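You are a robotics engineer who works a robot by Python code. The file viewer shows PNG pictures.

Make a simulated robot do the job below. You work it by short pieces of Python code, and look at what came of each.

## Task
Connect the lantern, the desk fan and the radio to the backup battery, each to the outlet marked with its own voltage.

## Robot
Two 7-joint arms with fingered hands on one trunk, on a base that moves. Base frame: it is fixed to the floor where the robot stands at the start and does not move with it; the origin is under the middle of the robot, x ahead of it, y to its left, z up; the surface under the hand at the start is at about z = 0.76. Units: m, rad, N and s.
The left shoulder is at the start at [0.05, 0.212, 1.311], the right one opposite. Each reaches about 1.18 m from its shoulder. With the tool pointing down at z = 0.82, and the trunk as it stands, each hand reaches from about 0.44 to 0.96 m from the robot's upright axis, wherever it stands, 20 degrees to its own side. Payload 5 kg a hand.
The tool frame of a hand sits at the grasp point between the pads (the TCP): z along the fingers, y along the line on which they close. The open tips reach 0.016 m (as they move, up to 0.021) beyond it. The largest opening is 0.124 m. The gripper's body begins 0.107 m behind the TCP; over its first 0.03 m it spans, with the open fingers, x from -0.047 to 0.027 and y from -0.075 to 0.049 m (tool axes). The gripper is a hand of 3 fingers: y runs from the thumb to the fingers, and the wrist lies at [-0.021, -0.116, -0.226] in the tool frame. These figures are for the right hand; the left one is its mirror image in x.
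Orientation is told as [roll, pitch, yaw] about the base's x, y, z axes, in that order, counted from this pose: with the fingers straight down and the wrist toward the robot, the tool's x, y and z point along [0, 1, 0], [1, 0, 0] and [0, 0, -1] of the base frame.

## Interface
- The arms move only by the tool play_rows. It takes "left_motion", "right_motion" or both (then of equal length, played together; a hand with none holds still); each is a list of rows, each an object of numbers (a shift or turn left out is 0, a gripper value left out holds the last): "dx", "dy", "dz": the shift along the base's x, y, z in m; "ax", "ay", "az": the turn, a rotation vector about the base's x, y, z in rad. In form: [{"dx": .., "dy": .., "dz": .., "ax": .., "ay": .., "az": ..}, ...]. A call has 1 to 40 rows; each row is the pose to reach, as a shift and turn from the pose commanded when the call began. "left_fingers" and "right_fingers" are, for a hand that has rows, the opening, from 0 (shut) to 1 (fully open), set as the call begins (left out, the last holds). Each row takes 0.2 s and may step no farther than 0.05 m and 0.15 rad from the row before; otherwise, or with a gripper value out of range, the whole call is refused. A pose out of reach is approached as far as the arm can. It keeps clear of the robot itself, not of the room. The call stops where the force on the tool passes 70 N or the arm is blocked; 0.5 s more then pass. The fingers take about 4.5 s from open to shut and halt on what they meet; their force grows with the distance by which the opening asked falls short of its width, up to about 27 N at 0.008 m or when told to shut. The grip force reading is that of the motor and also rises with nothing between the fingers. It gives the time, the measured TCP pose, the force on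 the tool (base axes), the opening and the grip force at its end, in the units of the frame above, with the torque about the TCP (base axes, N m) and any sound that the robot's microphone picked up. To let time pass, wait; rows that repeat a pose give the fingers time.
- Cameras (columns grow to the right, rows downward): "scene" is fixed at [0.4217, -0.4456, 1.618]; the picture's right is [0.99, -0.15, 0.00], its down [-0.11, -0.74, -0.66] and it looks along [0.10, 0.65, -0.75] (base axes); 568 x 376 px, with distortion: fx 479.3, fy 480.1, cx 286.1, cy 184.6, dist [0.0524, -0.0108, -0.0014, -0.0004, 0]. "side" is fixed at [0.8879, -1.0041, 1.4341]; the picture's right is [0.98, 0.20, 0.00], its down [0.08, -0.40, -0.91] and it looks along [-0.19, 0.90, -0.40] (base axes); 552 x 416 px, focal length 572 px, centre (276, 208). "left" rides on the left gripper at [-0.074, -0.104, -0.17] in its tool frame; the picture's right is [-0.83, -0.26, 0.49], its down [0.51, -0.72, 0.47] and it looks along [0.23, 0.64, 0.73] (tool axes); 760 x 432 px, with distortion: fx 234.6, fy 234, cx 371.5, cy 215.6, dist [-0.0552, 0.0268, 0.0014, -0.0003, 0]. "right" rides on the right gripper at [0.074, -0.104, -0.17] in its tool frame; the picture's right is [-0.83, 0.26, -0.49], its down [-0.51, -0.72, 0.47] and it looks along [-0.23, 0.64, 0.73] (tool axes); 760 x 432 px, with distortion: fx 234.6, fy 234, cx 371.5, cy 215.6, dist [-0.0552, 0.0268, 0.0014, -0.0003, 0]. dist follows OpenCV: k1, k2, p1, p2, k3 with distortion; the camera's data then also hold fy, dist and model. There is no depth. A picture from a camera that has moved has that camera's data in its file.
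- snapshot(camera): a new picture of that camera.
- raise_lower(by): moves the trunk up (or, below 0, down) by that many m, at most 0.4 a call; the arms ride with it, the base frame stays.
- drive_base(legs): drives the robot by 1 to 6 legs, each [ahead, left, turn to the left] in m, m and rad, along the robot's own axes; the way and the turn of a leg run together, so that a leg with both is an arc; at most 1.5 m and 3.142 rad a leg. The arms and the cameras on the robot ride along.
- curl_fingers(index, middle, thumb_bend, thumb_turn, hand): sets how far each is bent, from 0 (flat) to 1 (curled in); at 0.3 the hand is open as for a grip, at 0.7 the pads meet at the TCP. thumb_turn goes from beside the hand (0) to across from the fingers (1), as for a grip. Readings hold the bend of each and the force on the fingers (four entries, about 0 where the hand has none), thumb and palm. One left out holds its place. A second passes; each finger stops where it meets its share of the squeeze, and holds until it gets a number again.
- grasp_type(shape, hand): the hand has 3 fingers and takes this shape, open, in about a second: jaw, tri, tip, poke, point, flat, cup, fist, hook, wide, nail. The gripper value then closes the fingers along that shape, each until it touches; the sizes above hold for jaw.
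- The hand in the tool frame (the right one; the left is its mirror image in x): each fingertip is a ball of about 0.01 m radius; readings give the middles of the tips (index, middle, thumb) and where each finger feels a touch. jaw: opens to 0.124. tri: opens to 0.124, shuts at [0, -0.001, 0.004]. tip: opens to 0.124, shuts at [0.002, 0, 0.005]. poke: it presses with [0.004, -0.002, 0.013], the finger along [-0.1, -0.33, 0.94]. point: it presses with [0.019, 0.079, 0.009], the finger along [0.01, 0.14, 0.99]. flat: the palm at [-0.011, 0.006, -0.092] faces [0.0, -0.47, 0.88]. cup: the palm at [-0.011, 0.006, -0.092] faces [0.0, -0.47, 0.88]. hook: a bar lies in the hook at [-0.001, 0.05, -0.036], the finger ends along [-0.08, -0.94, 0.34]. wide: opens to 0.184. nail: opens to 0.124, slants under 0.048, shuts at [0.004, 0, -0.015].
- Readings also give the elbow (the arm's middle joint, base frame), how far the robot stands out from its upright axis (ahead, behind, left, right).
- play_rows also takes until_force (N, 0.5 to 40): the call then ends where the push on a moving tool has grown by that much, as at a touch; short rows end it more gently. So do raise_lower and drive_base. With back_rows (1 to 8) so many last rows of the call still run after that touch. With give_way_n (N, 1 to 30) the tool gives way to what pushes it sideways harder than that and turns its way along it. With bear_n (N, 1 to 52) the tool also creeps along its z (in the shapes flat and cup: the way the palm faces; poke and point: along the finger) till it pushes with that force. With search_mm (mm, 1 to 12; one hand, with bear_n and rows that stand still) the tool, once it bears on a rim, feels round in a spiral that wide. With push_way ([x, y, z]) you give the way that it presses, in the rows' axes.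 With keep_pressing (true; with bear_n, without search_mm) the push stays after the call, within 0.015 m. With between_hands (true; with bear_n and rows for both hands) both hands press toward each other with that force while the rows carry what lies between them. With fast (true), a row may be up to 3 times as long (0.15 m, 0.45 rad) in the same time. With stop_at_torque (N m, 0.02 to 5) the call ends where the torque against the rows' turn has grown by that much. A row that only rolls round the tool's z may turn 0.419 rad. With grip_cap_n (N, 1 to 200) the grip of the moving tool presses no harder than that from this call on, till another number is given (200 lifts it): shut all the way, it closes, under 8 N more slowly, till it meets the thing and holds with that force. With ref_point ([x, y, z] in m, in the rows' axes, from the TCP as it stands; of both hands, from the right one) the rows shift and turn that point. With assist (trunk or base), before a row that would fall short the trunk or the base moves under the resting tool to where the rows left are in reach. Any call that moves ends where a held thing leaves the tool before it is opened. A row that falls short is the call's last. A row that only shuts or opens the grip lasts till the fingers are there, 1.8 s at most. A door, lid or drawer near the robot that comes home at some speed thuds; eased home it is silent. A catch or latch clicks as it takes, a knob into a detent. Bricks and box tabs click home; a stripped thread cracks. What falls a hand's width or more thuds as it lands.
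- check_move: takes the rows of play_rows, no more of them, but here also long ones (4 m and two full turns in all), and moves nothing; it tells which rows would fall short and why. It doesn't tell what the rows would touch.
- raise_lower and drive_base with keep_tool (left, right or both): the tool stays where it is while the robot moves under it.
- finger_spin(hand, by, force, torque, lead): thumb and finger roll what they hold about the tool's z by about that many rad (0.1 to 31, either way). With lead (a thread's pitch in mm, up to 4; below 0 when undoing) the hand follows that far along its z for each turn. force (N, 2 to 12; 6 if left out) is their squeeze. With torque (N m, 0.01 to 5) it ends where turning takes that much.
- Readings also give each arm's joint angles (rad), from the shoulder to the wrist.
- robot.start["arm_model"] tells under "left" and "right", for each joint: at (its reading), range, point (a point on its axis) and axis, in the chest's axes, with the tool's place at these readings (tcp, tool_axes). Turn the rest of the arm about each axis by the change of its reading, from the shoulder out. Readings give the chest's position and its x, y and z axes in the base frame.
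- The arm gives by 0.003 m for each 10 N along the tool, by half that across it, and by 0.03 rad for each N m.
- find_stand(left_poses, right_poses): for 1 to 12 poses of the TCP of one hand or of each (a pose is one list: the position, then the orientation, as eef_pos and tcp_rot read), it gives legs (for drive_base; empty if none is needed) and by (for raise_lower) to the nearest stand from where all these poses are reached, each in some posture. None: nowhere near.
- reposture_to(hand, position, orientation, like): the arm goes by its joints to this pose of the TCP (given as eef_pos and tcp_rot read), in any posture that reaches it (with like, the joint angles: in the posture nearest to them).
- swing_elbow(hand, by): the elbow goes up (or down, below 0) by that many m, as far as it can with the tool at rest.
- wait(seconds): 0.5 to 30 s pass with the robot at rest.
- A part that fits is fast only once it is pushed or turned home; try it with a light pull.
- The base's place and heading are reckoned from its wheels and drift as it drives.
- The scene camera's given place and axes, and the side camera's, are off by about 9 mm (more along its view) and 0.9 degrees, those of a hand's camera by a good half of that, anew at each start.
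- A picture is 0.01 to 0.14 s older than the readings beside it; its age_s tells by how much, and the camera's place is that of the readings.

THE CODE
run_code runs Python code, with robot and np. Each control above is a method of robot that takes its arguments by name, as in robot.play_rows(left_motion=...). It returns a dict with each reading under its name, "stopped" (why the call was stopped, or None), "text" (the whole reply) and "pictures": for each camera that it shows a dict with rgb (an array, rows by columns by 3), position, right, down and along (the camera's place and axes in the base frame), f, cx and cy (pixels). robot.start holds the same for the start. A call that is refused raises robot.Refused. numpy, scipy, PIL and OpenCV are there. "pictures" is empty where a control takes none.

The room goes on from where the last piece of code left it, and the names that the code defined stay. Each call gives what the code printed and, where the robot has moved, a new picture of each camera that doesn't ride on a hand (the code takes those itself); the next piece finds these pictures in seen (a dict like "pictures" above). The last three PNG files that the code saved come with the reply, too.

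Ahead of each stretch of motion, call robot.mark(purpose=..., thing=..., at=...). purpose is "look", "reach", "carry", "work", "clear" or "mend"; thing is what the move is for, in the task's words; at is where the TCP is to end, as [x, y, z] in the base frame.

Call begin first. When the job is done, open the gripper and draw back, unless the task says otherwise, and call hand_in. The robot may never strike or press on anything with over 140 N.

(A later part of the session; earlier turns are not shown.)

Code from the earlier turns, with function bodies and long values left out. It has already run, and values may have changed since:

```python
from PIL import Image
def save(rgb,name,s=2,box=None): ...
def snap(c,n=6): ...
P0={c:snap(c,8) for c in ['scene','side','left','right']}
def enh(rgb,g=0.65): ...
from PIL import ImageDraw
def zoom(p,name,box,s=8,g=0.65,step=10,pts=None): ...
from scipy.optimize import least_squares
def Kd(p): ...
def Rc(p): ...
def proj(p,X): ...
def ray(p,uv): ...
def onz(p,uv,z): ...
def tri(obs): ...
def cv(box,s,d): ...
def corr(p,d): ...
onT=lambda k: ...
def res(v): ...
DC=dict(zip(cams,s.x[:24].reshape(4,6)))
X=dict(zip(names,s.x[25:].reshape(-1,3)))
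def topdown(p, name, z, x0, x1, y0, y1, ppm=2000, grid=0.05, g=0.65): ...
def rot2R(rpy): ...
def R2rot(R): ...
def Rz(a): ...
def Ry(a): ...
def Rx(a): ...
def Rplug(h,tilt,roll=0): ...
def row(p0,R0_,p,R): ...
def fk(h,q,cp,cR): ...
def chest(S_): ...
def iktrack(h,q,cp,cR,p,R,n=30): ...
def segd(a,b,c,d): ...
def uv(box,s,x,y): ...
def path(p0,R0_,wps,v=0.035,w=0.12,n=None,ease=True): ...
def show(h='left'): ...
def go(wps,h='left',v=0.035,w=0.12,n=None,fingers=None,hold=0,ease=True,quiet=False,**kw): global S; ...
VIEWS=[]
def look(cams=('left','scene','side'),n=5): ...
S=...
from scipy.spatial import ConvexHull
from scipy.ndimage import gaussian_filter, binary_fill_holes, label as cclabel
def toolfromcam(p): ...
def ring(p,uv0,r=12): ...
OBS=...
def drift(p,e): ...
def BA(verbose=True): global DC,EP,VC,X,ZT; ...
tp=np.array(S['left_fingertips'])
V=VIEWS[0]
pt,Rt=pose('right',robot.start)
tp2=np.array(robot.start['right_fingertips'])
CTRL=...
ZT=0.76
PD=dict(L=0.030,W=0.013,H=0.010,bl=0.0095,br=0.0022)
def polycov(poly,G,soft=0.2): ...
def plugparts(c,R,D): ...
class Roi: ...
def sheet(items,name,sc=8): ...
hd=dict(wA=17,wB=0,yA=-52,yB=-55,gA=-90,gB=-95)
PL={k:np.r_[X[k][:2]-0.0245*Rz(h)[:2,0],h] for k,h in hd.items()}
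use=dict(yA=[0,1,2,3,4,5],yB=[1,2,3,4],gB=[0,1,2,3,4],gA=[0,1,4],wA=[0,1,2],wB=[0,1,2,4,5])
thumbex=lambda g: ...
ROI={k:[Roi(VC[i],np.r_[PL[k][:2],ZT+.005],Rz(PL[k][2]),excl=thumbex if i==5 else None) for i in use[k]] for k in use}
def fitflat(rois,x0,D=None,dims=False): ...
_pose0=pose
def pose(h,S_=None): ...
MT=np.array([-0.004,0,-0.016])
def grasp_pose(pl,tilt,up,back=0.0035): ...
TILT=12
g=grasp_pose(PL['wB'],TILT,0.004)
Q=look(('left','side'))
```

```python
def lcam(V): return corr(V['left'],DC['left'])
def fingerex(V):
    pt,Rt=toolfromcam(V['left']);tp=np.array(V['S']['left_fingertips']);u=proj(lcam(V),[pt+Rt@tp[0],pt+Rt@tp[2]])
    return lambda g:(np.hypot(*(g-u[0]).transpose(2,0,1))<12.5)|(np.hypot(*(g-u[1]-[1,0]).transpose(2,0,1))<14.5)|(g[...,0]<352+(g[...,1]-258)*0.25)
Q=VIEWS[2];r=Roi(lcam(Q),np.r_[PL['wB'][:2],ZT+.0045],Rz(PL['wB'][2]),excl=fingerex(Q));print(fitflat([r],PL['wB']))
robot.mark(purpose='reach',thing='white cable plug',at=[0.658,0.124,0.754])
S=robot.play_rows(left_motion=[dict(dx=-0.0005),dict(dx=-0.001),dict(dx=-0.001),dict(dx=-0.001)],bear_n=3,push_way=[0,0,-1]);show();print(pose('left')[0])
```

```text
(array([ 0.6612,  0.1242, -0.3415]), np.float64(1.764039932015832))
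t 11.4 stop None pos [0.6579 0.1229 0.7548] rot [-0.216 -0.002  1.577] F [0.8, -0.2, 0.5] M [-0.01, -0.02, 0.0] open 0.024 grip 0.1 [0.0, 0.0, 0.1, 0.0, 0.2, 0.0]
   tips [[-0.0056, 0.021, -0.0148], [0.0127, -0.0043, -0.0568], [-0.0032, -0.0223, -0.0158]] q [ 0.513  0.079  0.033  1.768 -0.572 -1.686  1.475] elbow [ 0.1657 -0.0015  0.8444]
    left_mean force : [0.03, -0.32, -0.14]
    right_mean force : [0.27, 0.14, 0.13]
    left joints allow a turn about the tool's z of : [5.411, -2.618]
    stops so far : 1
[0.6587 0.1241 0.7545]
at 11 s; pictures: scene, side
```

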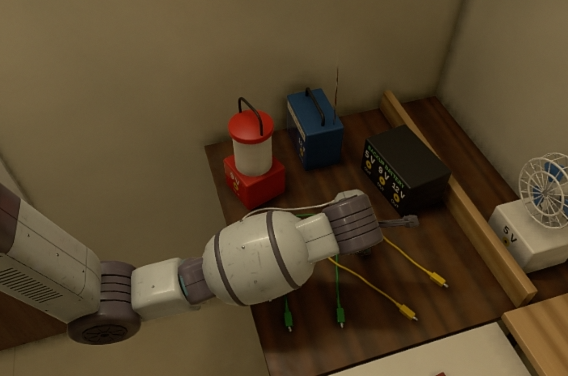

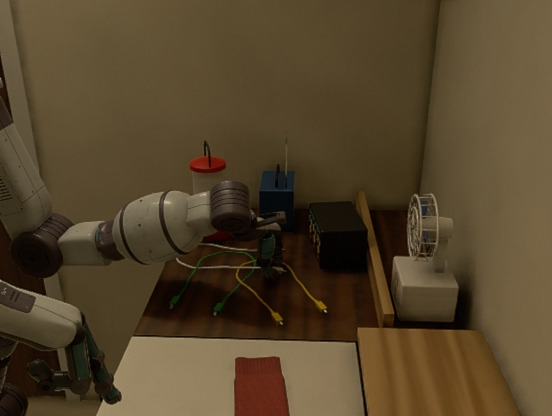

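```python
S=robot.play_rows(left_motion=[{}]*6,bear_n=3,push_way=[0,0,-1]);show();print(pose('left')[0])
```

```text
t 12.9 stop None pos [0.658  0.1227 0.7544] rot [-0.216  0.     1.577] F [1.2, 1.5, 2.7] M [-0.04, 0.02, 0.0] open 0.0248 grip 0.1 [0.0, 0.0, 0.1, 0.0, 2.9, 0.0]
   tips [[-0.0056, 0.021, -0.0148], [0.0127, -0.0043, -0.0568], [-0.0039, -0.0225, -0.017]] q [ 0.513  0.079  0.035  1.766 -0.572 -1.684  1.475] elbow [ 0.1648 -0.0048  0.8455]
    left_mean force : [0.26, 0.0, 2.73]
    left_touch : [None, None, [0.0022, -0.0139, -0.0063]]
    right_mean force : [0.01, -0.17, 0.07]
    left joints allow a turn about the tool's z of : [5.411, -2.618]
    stops so far : 1
[0.6588 0.1239 0.7541]
at 13 s; pictures: scene, side
```

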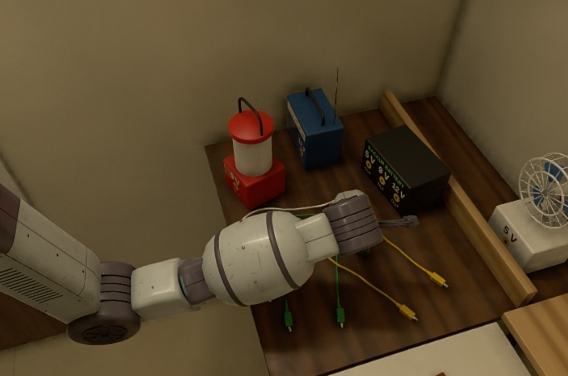

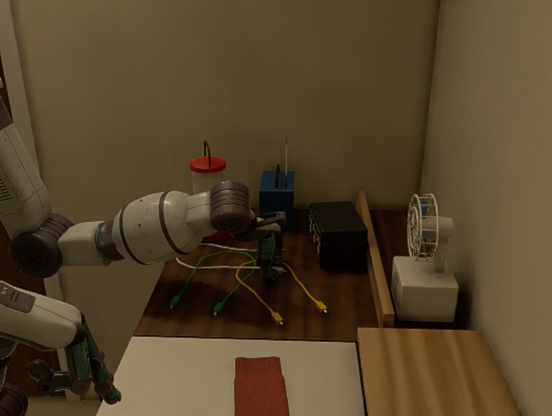

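```python
S=robot.play_rows(left_motion=[{}],left_fingers=0,grip_cap_n=5,bear_n=3,push_way=[0,0,-1]);show();print(pose('left')[0])
Q=look(('left','side'))
zoom(Q['left'],'a.png',(320,200,430,310),9)
```

```text
t 14.4 stop None pos [0.657  0.1231 0.7539] rot [-0.216 -0.002  1.577] F [0.1, -0.4, 1.3] M [0.03, 0.05, 0.03] open 0.01 grip 5.3 [3.2, 0.0, 0.0, 0.1, 4.2, 0.0]
   tips [[-0.006, 0.0129, -0.0151], [0.0116, -0.0047, -0.0616], [-0.0034, -0.0176, -0.0177]] q [ 0.511  0.079  0.033  1.766 -0.574 -1.684  1.477] elbow [ 0.165  -0.0012  0.8447]
    left_touch : [[-0.0046, 0.0045, -0.0136], None, [-0.0015, -0.0084, -0.0137]]
    left joints allow a turn about the tool's z of : [5.411, -2.618]
    stops so far : 1
[0.6586 0.1229 0.7527]
view 3
at 14 s; pictures: scene, side, a.png
```

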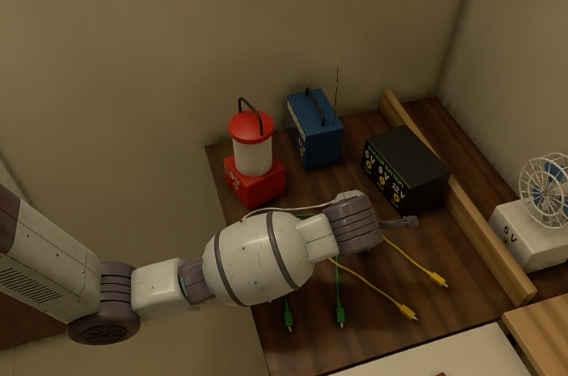

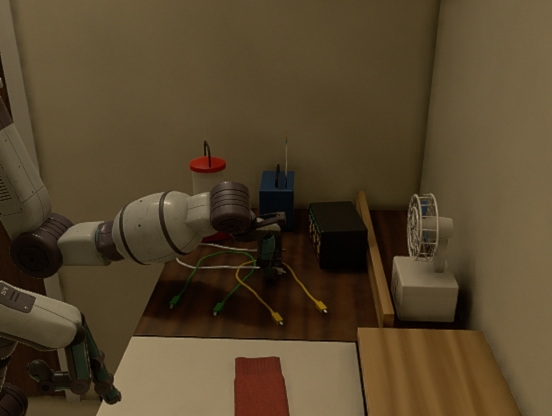

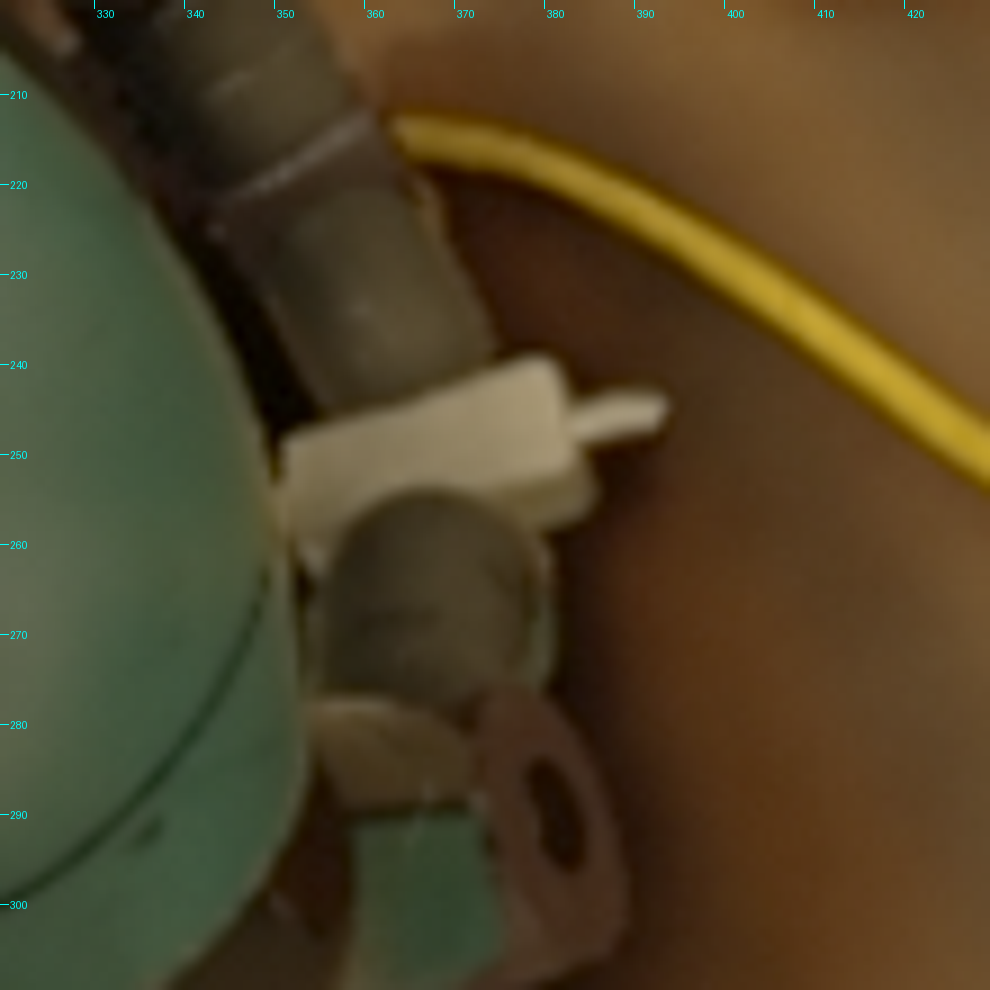

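```python
def fitheld(V,x0,cams=('left',),prior=(0.8,0.8,8,8,6),name=None,xp=None):
    # x = plug centre in the tool frame (mm), yaw, pitch, roll (deg) against the level plug at the pick
    pt,Rt=toolfromcam(V['left']);Rn=Rplug(0,TILT).T
    def W(x): return pt+Rt@x[:3]/1e3,Rt@Rn@Rz(x[3])@Ry(x[4])@Rx(x[5])
    x0=np.array(x0,float);xp=x0 if xp is None else np.array(xp,float)
    v=x0
    for it in range(2):
        rois=[Roi(lcam(V),*W(v),excl=fingerex(V))]
        for c in cams[1:]: rois.append(Roi(corr(V[c],DC[c]),*W(v),front=0.013,pad=2))
        def f(x): return np.concatenate([r.res(*W(x),PD)/4 for r in rois]+[(x[1:]-xp[1:])/np.array(prior)])
        s=least_squares(lambda d:f(v+d-1),np.ones(6),diff_step=0.03,max_nfev=20);v=v+s.x-1
    c,R=W(v)
    if name: sheet([(r,c,R,PD) for r in rois],name,12)
    tip=c+R[:,0]*(PD['L']/2+PD['bl'])
    print('held',np.round(v,1),'sd',np.round(np.sqrt(np.diag(np.linalg.inv(s.jac.T@s.jac))),1),'cost %.0f'%s.cost,'tip',tip,'tip in tool',Rt.T@(tip-pt),'heading %.1f pitch(down) %.1f'%(np.degrees(np.arctan2(R[1,0],R[0,0])),-np.degrees(np.arcsin(R[2,0]))))
    return v,tip,R
pt,Rt=pose('left')
r=Roi(lcam(Q),np.r_[PL['wB'][:2],ZT+.0045],Rz(PL['wB'][2]),excl=fingerex(Q));f_=fitflat([r],PL['wB'])[0];print(f_)
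H0=np.r_[Rt.T@(np.r_[f_[:2],ZT+.0045]-pt)*1e3,f_[2],0,0];print(H0)
H,tip,Rp=fitheld(Q,H0)
robot.mark(purpose='carry',thing='white cable plug to the 9 V outlet',at=[0.69,0.22,0.79])
S=robot.play_rows(left_motion=[dict(dz=0.0),dict(dz=0.006),dict(dz=0.014),dict(dz=0.022),dict(dz=0.032,dy=0.004),dict(dz=0.038,dy=0.012,dx=0.003)],left_fingers=0,grip_cap_n=20);show()
Q=look(('left','side'))
H,tip,Rp=fitheld(Q,H0,name='c.png')
zoom(Q['left'],'a.png',(320,200,430,310),9)
zoom(Q['side'],'b.png',(240,210,310,280),12,pts=proj(corr(Q['side'],DC['side']),tip))
```

```text
[ 0.6616  0.1236 12.9358]
[ -5.4776   0.7176 -10.8498  12.9358   0.       0.    ]
held [ -5.4   1.3 -10.3  34.   40.5 -30.6] sd [0.2 0.4 0.6 0.8 0.6 1.5] cost 271 tip [0.6763 0.1342 0.7489] tip in tool [-0.0165  0.0112  0.0075] heading 34.3 pitch(down) 40.3
t 16.1 stop None pos [0.6606 0.1349 0.7904] rot [-0.216  0.     1.577] F [-0.7, -0.6, -1.5] M [0.01, -0.03, -0.01] open 0.0068 grip 8.6 [9.2, 0.1, 0.0, 0.0, 8.6, 0.0]
   tips [[-0.0064, 0.012, -0.0134], [0.0124, -0.0029, -0.0712], [-0.0033, -0.0163, -0.0173]] q [ 0.543  0.145  0.005  1.815 -0.515 -1.772  1.468] elbow [0.1778 0.0289 0.8502]
    left_touch : [[-0.0052, 0.0054, -0.0143], None, [-0.0041, -0.008, -0.0166]]
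    left joints allow a turn about the tool's z of : [5.236, -2.618]
    stops so far : 1
view 4
held [ -6.9  -2.3  -8.8  16.8  -5.5 -48.8] sd [0.3 0.5 0.6 2.3 3.2 1.5] cost 314 tip [0.6883 0.1394 0.8023] tip in tool [-0.029   0.0044 -0.0064] heading 17.2 pitch(down) -5.8
at 16 s; pictures: scene, side, c.png, a.png, b.png
```

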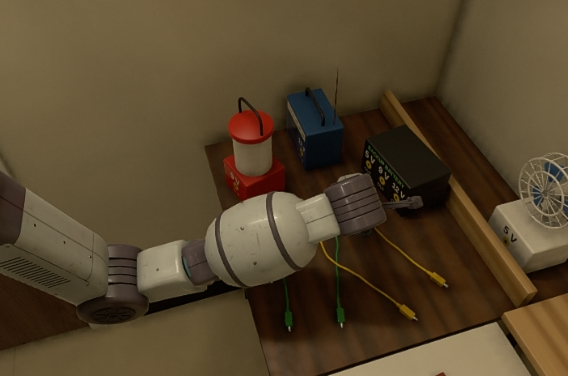

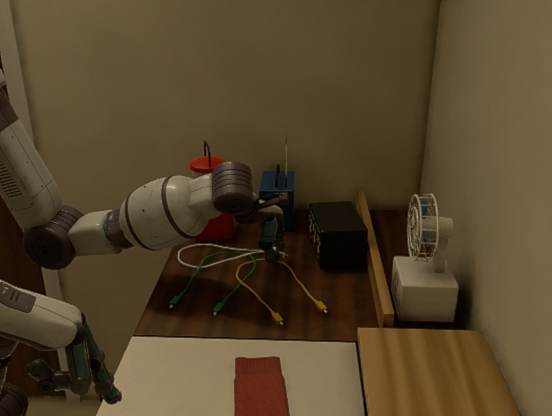

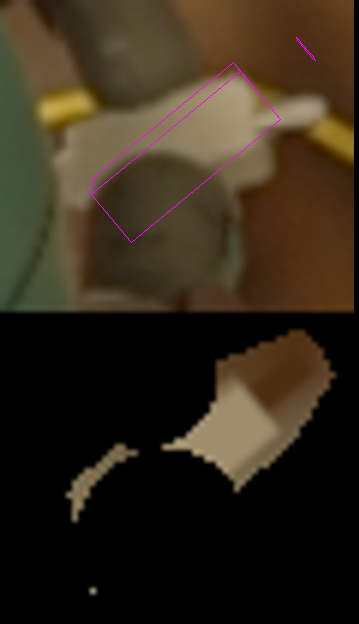

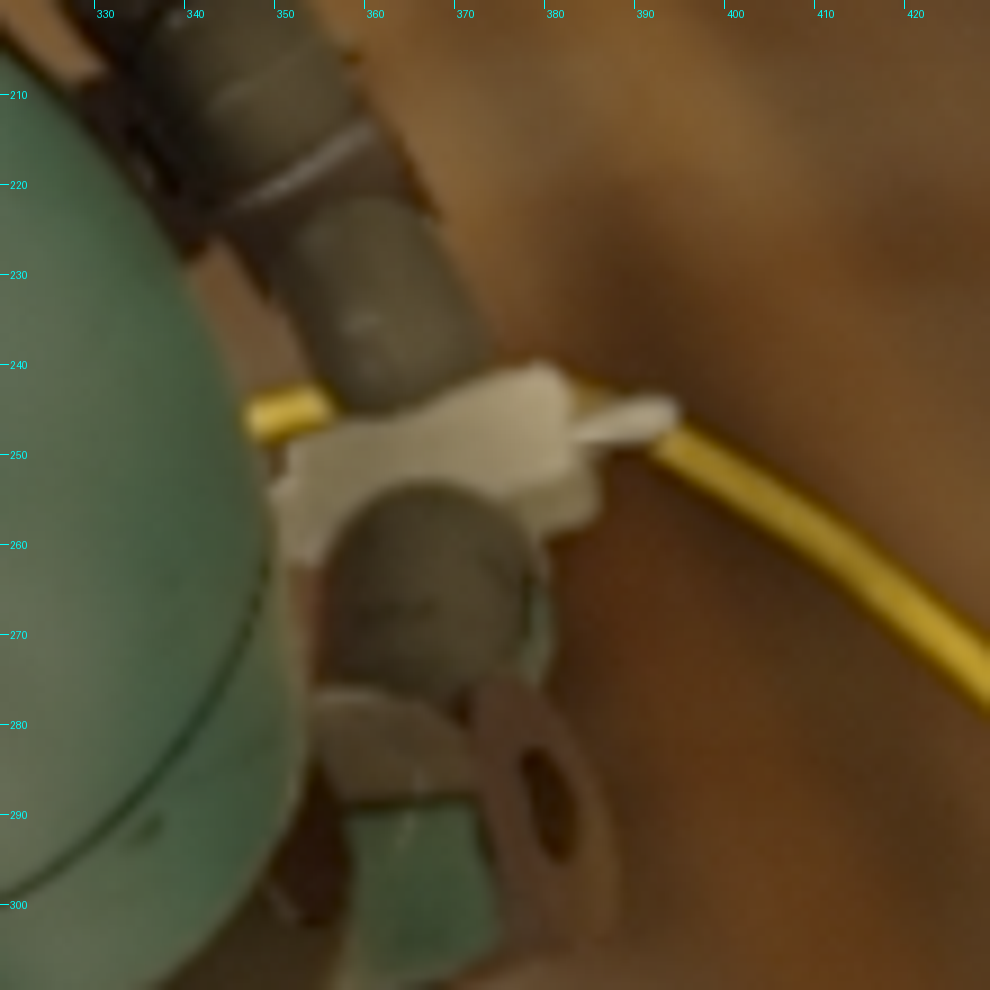

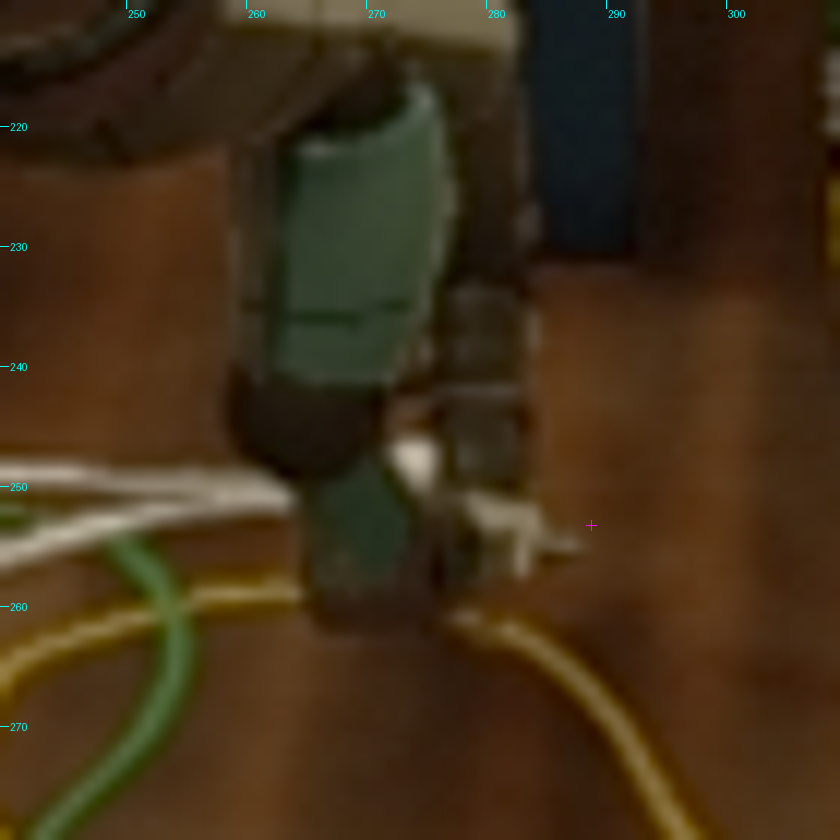

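```python
L_,W_,H_=PD['L']/2,PD['W']/2,PD['H']/2
KP=dict(tip=(L_+PD['bl'],0,0),ff=(L_,W_,H_),fn=(L_,-W_,H_),fb=(L_,-W_,-H_),rf=(-L_,W_,H_))
def heldW(V,x):
    pt,Rt=toolfromcam(V['left']);Rn=Rplug(0,TILT).T
    return pt+Rt@x[:3]/1e3,Rt@Rn@Rz(x[3])@Ry(x[4])@Rx(x[5])
def report(V,v):
    pt,Rt=toolfromcam(V['left']);c,R=heldW(V,v);tip=c+R@KP['tip']
    print('held',np.round(v,1),'tip',tip,'tip in tool',Rt.T@(tip-pt),'heading %.1f pitch(down) %.1f'%(np.degrees(np.arctan2(R[1,0],R[0,0])),-np.degrees(np.arcsin(R[2,0]))))
    return tip,R
def fitpts(V,o,xp,sg=(3,0.7,0.5,8,8,6),side=None):
    def f(x):
        c,R=heldW(V,x)
        r=[(proj(lcam(V),c+R@KP[k])[0]-u)/0.4 for k,u in o.items()]+[(x-xp)/np.array(sg)]
        if side is not None: r.append((proj(corr(V['side'],DC['side']),c+R@KP['tip'])[0]-side)/0.4)
        return np.concatenate(r)
    s=least_squares(f,xp);report(V,s.x);print('  res',np.round(s.fun,1));return s.x
B=(320,200)
pt,Rt=toolfromcam(VIEWS[2]['left']);x2=np.r_[Rt.T@(np.r_[PL['wB'][:2],ZT+.0045]-pt)*1e3,0,0,0];print(x2)
fitpts(VIEWS[2],cv(B,9,dict(tip=(666,401),ff=(551,358),fn=(585,463),fb=(607,509),rf=(290,462))),x2,sg=(3,3,.2,8,8,6),side=uv((240,220),12,560,612))
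H3=fitpts(VIEWS[3],cv(B,9,dict(tip=(668,405),ff=(553,353),fn=(579,462),fb=(600,505),rf=(281,436))),np.array([-5.5,-1,-10.85,0,0,0]),sg=(3,3,.2,8,8,6))
H4=fitpts(VIEWS[4],cv(B,9,dict(tip=(678,411),ff=(556,360),fn=(583,468),fb=(604,510),rf=(285,440))),H3,side=uv((240,210),12,584,546))
def fingerex(V,ic=(362,235),tc=(367,266)):
    return lambda g:(np.hypot(g[...,0]-ic[0],g[...,1]-ic[1])<12)|(np.hypot(g[...,0]-tc[0],g[...,1]-tc[1])<14.5)|(g[...,0]<351.5)|((g[...,0]<376)&(g[...,1]<241))|((g[...,0]<382)&(g[...,1]>258.5))
def fitheld(V,x0,xp=None,sg=(3,0.7,0.5,5,5,5),name=None,ex=None):
    x0=np.array(x0,float);xp=x0 if xp is None else xp
    roi=Roi(lcam(V),*heldW(V,x0),excl=ex or fingerex(V),pad=2.5)
    def f(x):
        r=roi.res(*heldW(V,x),PD);r=np.sign(r)*np.sqrt(2*(np.sqrt(1+r*r)-1))
        return np.r_[r/2.5,(x-xp)/np.array(sg)]
    s=least_squares(lambda d:f(x0+d-1),np.ones(6),diff_step=0.03,max_nfev=20);v=x0+s.x-1
    if name: sheet([(roi,*heldW(V,v),PD)],name,12)
    report(V,v);return v
fitheld(VIEWS[3],H3,name='a.png');fitheld(VIEWS[4],H4,name='b.png');
```

```text
[-3.8825 -0.3197 -5.4399  0.      0.      0.    ]
held [-3.7 -0.  -5.5  0.3  2.2 -1.3] tip [0.6846 0.1243 0.7637] tip in tool [-0.0263  0.0001  0.0002] heading 0.8 pitch(down) 1.9
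  res [-0.1 -0.5 -0.7  0.9  0.   0.2 -0.3 -0.5  1.3 -0.3  0.   0.1 -0.2  0.   0.3 -0.2 -0.6  0.8]
held [ -5.3  -1.7 -10.9  -3.7   4.3  -1. ] tip [0.6846 0.1199 0.7628] tip in tool [-0.0276 -0.0032 -0.0043] heading -3.3 pitch(down) 4.1
  res [ 0.1 -0.8 -0.6  0.2  0.3  0.2 -0.5  0.7  0.7 -0.2  0.1 -0.2 -0.  -0.5  0.5 -0.2]
held [ -5.7  -2.4 -11.   -5.1   2.4  -0.5] tip [0.6878 0.1305 0.8009] tip in tool [-0.0282 -0.0045 -0.0052] heading -4.7 pitch(down) 2.1
  res [-1.1 -1.1  0.  -0.6 -0.   0.4 -0.1  0.7  1.1 -0.4 -0.1 -1.1 -0.2 -0.2 -0.2  0.1 -0.8  1.5]
held [-4.7 -0.9 -9.5 -2.6  4.3  1.3] tip [0.6843 0.1211 0.7614] tip in tool [-0.027 -0.002 -0.003] heading -2.2 pitch(down) 4.0
held [ -5.4  -2.  -10.2  -6.7   0.7   0.5] tip [0.6876 0.1303 0.8008] tip in tool [-0.0279 -0.0047 -0.0051] heading -6.3 pitch(down) 0.4
at 16 s; pictures: a.png, b.png
```

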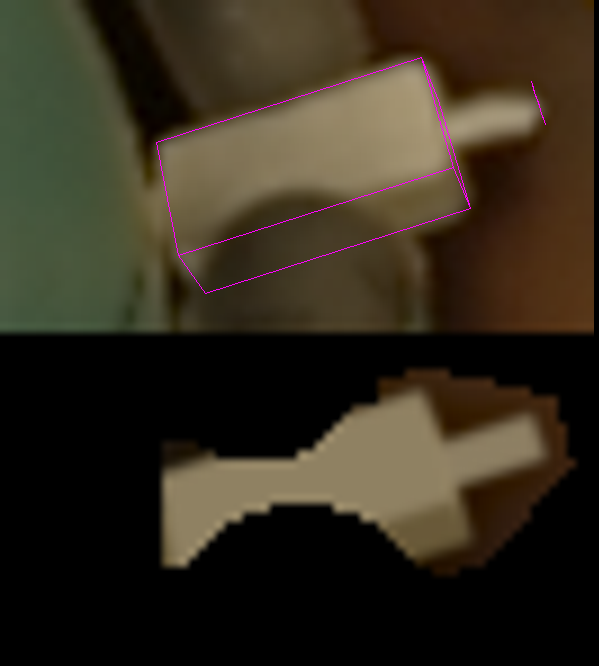

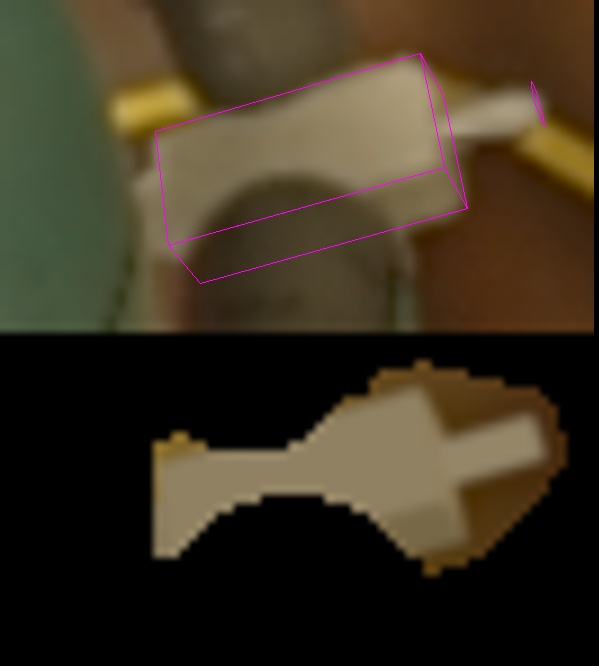

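```python
H=np.array([-5.6,-2.2,-10.6,-6,1,0])
def ins_pose(H,J,h,d,roll=0,dv=0,dz=0):
    Rn=Rplug(0,TILT).T;Rh=Rn@Rz(H[3])@Ry(H[4]);tipt=H[:3]/1e3+Rh@KP['tip']
    Rw=Rz(h)@Rx(roll);Rt=Rw@Rh.T
    return np.array(J)+Rz(h)@[-d,dv,dz]-Rt@tipt,Rt
HB=17.8
g=ins_pose(H,X['J9'],HB,0.022)
robot.mark(purpose='carry',thing='white cable plug to the 9 V outlet',at=g[0].tolist())
go([(g[0]+[-0.008,-0.03,0.002],g[1]),g],v=0.02,w=0.08)
print(g[0],pose('left')[0])
def inspect(J,h,Hh):
    Q=look(('left','side'));c,R=heldW(Q,Hh);tip=c+R@KP['tip']
    print('tip rel jack (along,left,up) mm',np.round(Rz(h).T@(tip-J)*1e3,1))
    pts=[c+R@v for v in KP.values()]+[J]
    zoom(Q['left'],'a.png',(335,200,445,300),12,pts=proj(lcam(Q),pts))
    cs=corr(Q['side'],DC['side']);u=proj(cs,J)[0].astype(int)
    zoom(Q['side'],'b.png',(u[0]-40,u[1]-35,u[0]+20,u[1]+25),14,pts=proj(cs,[tip,J]))
    return Q
Q=inspect(X['J9'],HB,H)
H1=fitheld(Q,H,name='c.png')
```

```text
t 18.4 stop None pos [0.6858 0.2201 0.7888] rot [-0.222  0.004  1.983] F [0.1, 0.3, -0.1] M [0.01, -0.02, 0.01] open 0.0068 grip 9.2 [9.4, 0.1, 0.1, 0.0, 8.5, 0.0]
   tips [[-0.0064, 0.012, -0.0134], [0.0124, -0.0029, -0.0712], [-0.0033, -0.0163, -0.0173]] q [ 0.698  0.127  0.138  1.574 -0.628 -1.847  1.682] elbow [0.2481 0.0247 0.8792]
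    left_touch : [[-0.005, 0.0055, -0.0142], None, [-0.0042, -0.0081, -0.0174]]
    left joints allow a turn about the tool's z of : [5.585, -2.094]
    stops so far : 1
[0.6869 0.2201 0.7883] [0.6874 0.2224 0.7867]
view 5
tip rel jack (along,left,up) mm [-20.7   2.   -1.7]
held [ -4.6  -1.3 -10.2 -12.6  -7.5   1.1] tip [0.7126 0.2265 0.8011] tip in tool [-0.0272 -0.0064 -0.0085] heading 10.9 pitch(down) -8.3
at 18 s; pictures: scene, side, a.png, b.png, c.png
```

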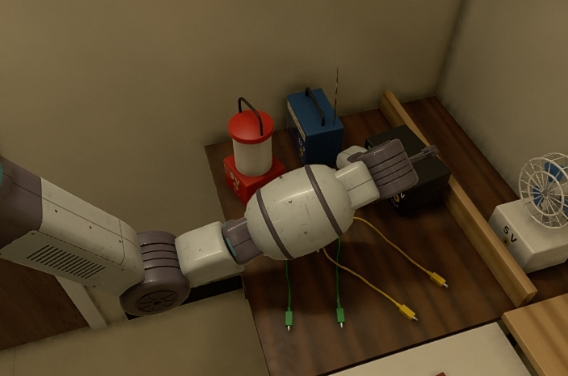

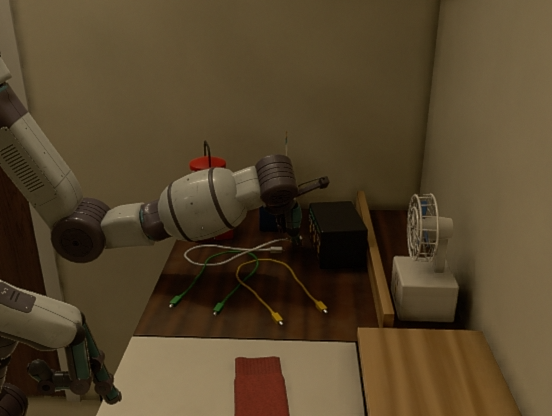

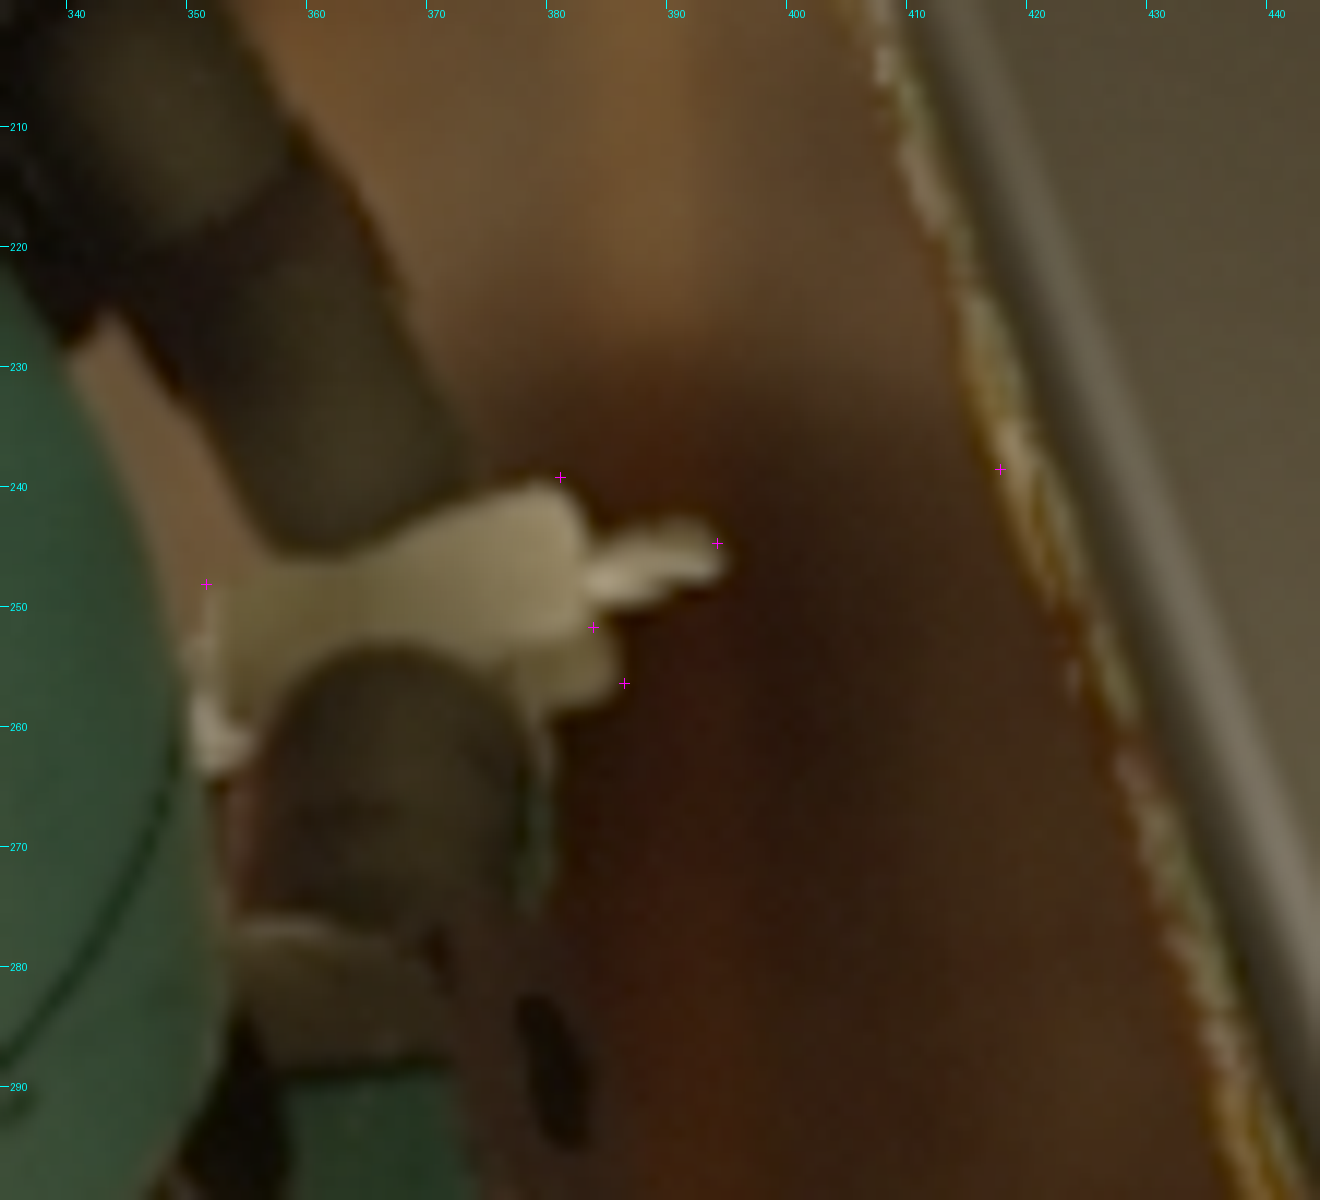

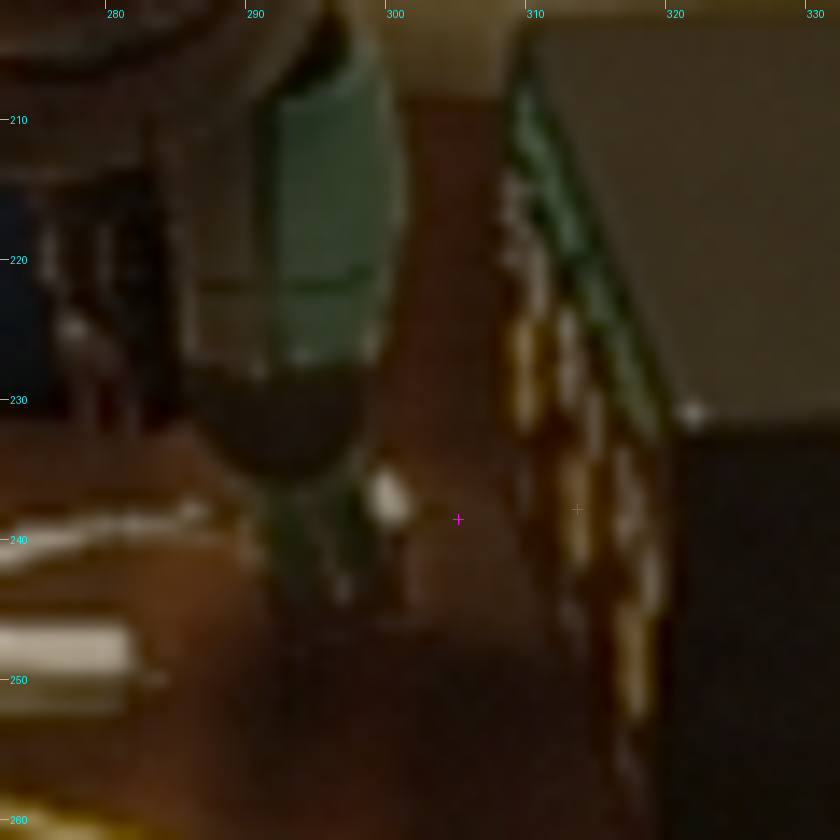

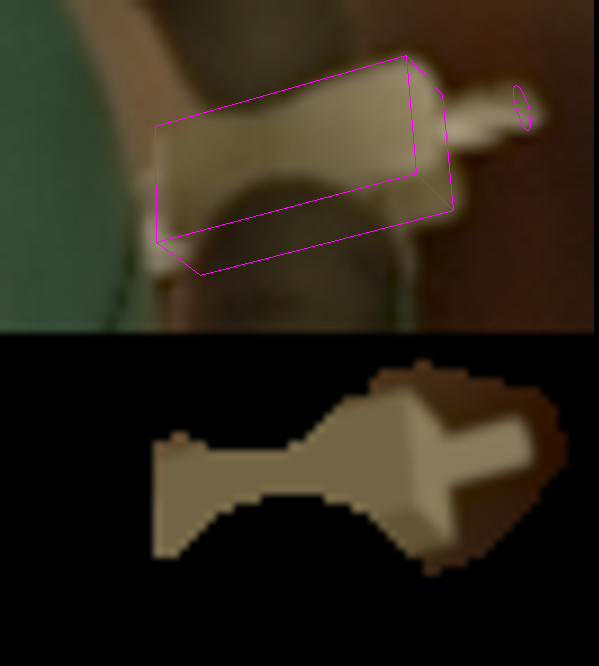

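```python
c=lcam(Q);ks=[k for k in X if k[0] in 'brJ']
zoom(Q['left'],'a.png',(200,40,700,432),3.5,step=50,pts=proj(c,[X[k] for k in ks]))
a=Q['left']['rgb'];yv=np.clip((a[...,1]-a[...,2])*5,0,255)
zoom(dict(rgb=np.dstack([yv]*3)),'b.png',(380,150,470,340),7,g=1,pts=proj(c,[X[k]+r*(np.cos(t)*Rz(HB)[:,1]+np.sin(t)*np.array([0,0,1])) for k in('J5','J9','J12') for r,t in((0,0),(0.0105,0.55),(-0.0105,0.55))]))
for V in VIEWS: print(toolfromcam(V['left'])[0],np.array(V['S']['left_eef_pos']),fk('left',V['S']['left_joint angles'],*chest(V['S']))[0],V['S']['chest position'],V['S']['robot x, y, heading'])
```

```text
[0.538  0.1171 1.0184] [0.5363 0.1166 1.0189] [0.5365 0.1161 1.0183] [0.0304, -0.2549, 1.3174] [-0.0028, -0.2542, -0.002]
[0.6538 0.1232 0.8173] [0.6524 0.1233 0.8182] [0.6539 0.1228 0.8177] [0.0314, -0.2525, 1.3172] [-0.0028, -0.2537, -0.002]
[0.6589 0.124  0.7584] [0.6585 0.1232 0.7605] [0.6599 0.1227 0.7596] [0.0314, -0.2526, 1.3172] [-0.0028, -0.2538, -0.002]
[0.6586 0.1229 0.7527] [0.657  0.1231 0.7539] [0.6584 0.123  0.7531] [0.0314, -0.2527, 1.3172] [-0.0028, -0.2538, -0.002]
[0.6614 0.1348 0.7898] [0.6606 0.1349 0.7904] [0.661  0.1338 0.7922] [0.0309, -0.253, 1.3174] [-0.0028, -0.2537, -0.002]
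[0.6874 0.2224 0.7867] [0.6858 0.2201 0.7888] [0.6848 0.2201 0.7872] [0.0294, -0.2522, 1.3169] [-0.0028, -0.2538, -0.002]
at 18 s; pictures: a.png, b.png
```

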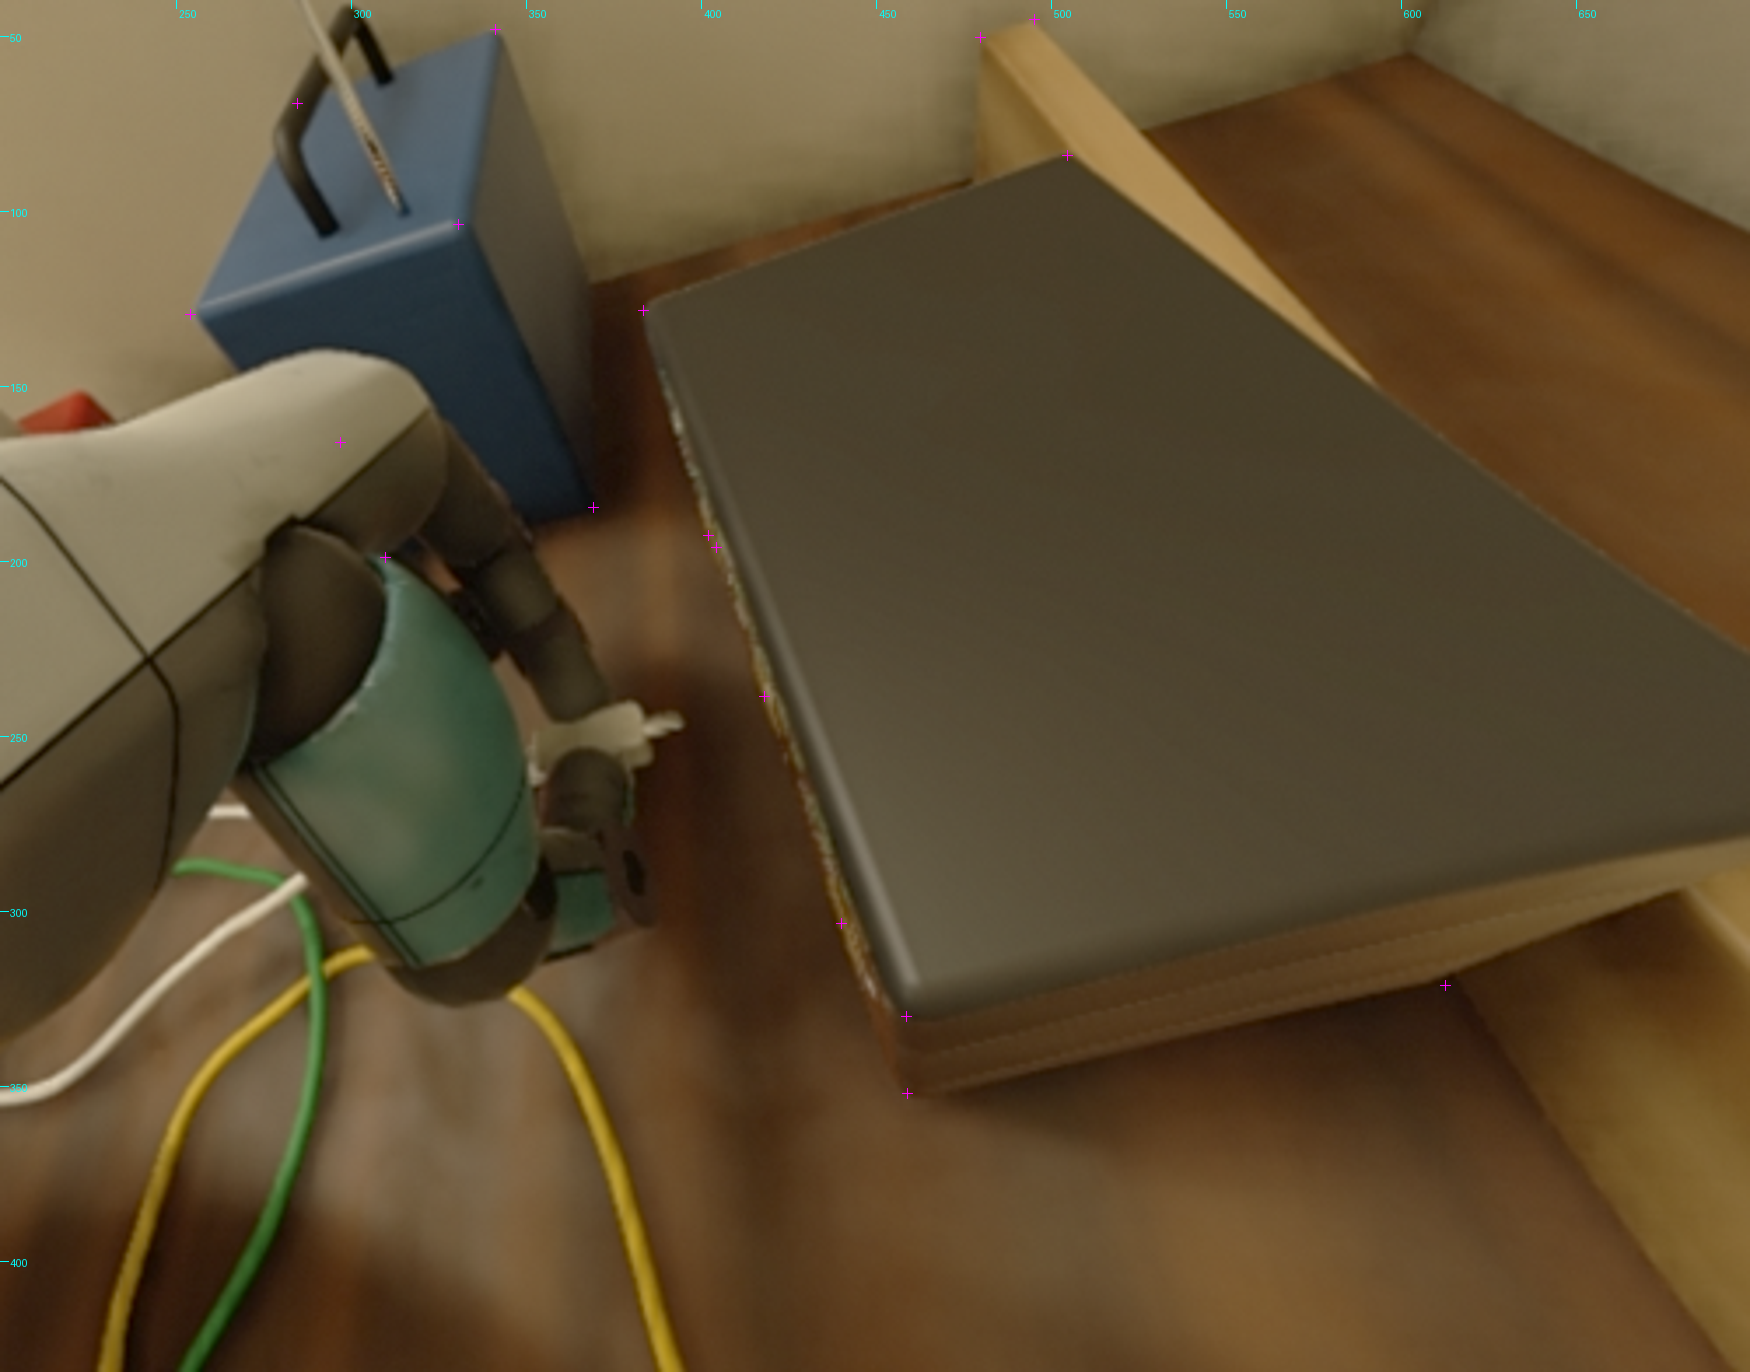

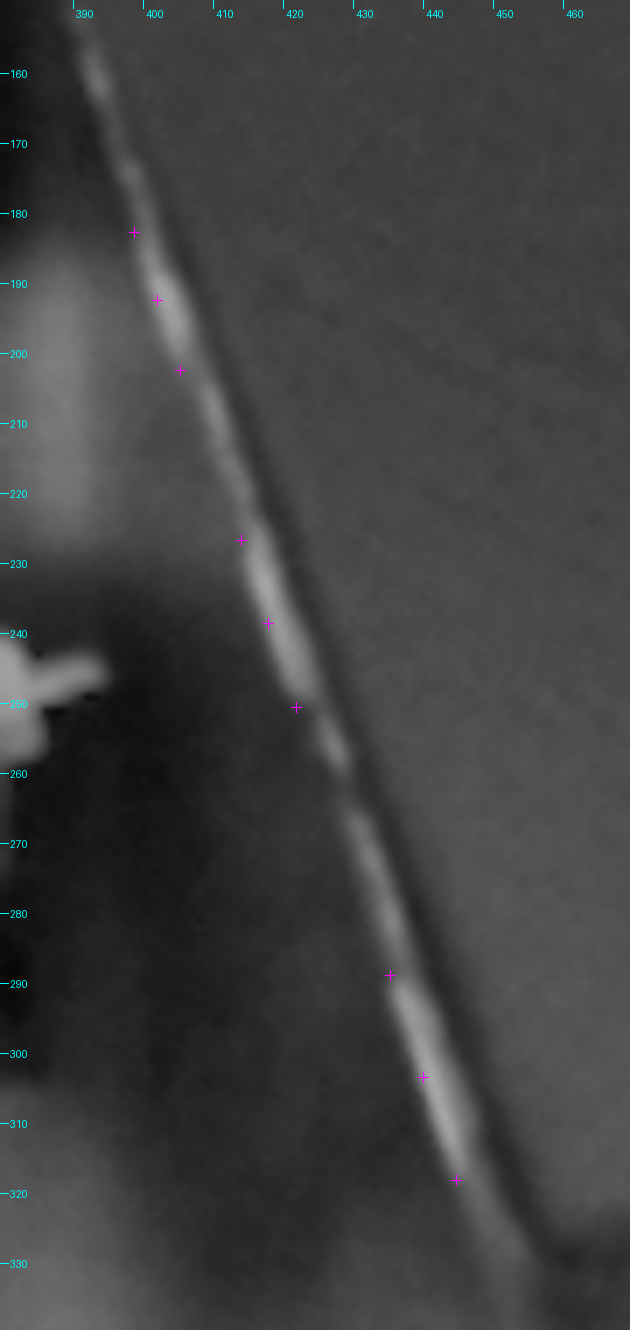

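```python
def adv(h,steps,dv=0,dz=0,**kw):
    global S
    rows=[dict(zip(['dx','dy','dz'],map(float,Rz(h)@[s/1e3,dv/1e3,dz/1e3]))) for s in steps]
    S=robot.play_rows(left_motion=rows,**kw)
def state(J,h,Hh):
    pt,Rt=pose('left');p2,R2=pose('left',S);Rn=Rplug(0,TILT).T;tt=Hh[:3]/1e3+Rn@Rz(Hh[3])@Ry(Hh[4])@KP['tip']
    print('t',S['time'],'stop:',S['stopped'],'| tip-jack cam',np.round(Rz(h).T@(pt+Rt@tt-J)*1e3,1),'read',np.round(Rz(h).T@(p2+R2@tt-J)*1e3,1),'F',np.round(Rz(h).T@S.get('left_mean force',S['left_force']),1),'M',S['left_moment'],'grip',S['left_finger_force'],S['left_opening'],S.get('left_touch'))
    for k in S:
        if k not in robot.start and k!='pictures' and not any(t in k for t in('mean force','allow a turn','left_touch','stops so')): print('   ',k,':',S[k])
robot.mark(purpose='work',thing='white cable plug into the 9 V outlet',at=ins_pose(H,X['J9'],HB,-0.0095)[0].tolist())
adv(HB,[5,10,15,19,21,23,25,27,29,31],dv=-0.8,dz=1.3,until_force=3);state(X['J9'],HB,H)
Q=inspect(X['J9'],HB,H)
```

```text
t 20.5 stop: stopped in row 8 (left hand): the force on the tool changed by as much as was asked; the commanded pose now lies on the row's line, as far along as the tool got | tip-jack cam [ 2.8 -1.3  1.5] read [ 1.4 -1.3  1.2] F [ 0.2  0.3 -0.8] M [0.02, -0.01, -0.02] grip 14.2 0.0068 [[-0.0048, 0.0053, -0.0134], None, [-0.0038, -0.0084, -0.0162]]
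    stopped in row 8 (left hand) : the force on the tool changed by as much as was asked; the commanded pose now lies on the row's line, as far along as the tool got
view 6
tip rel jack (along,left,up) mm [ 2.8 -1.3  1.5]
at 21 s; pictures: scene, side, a.png, b.png
```

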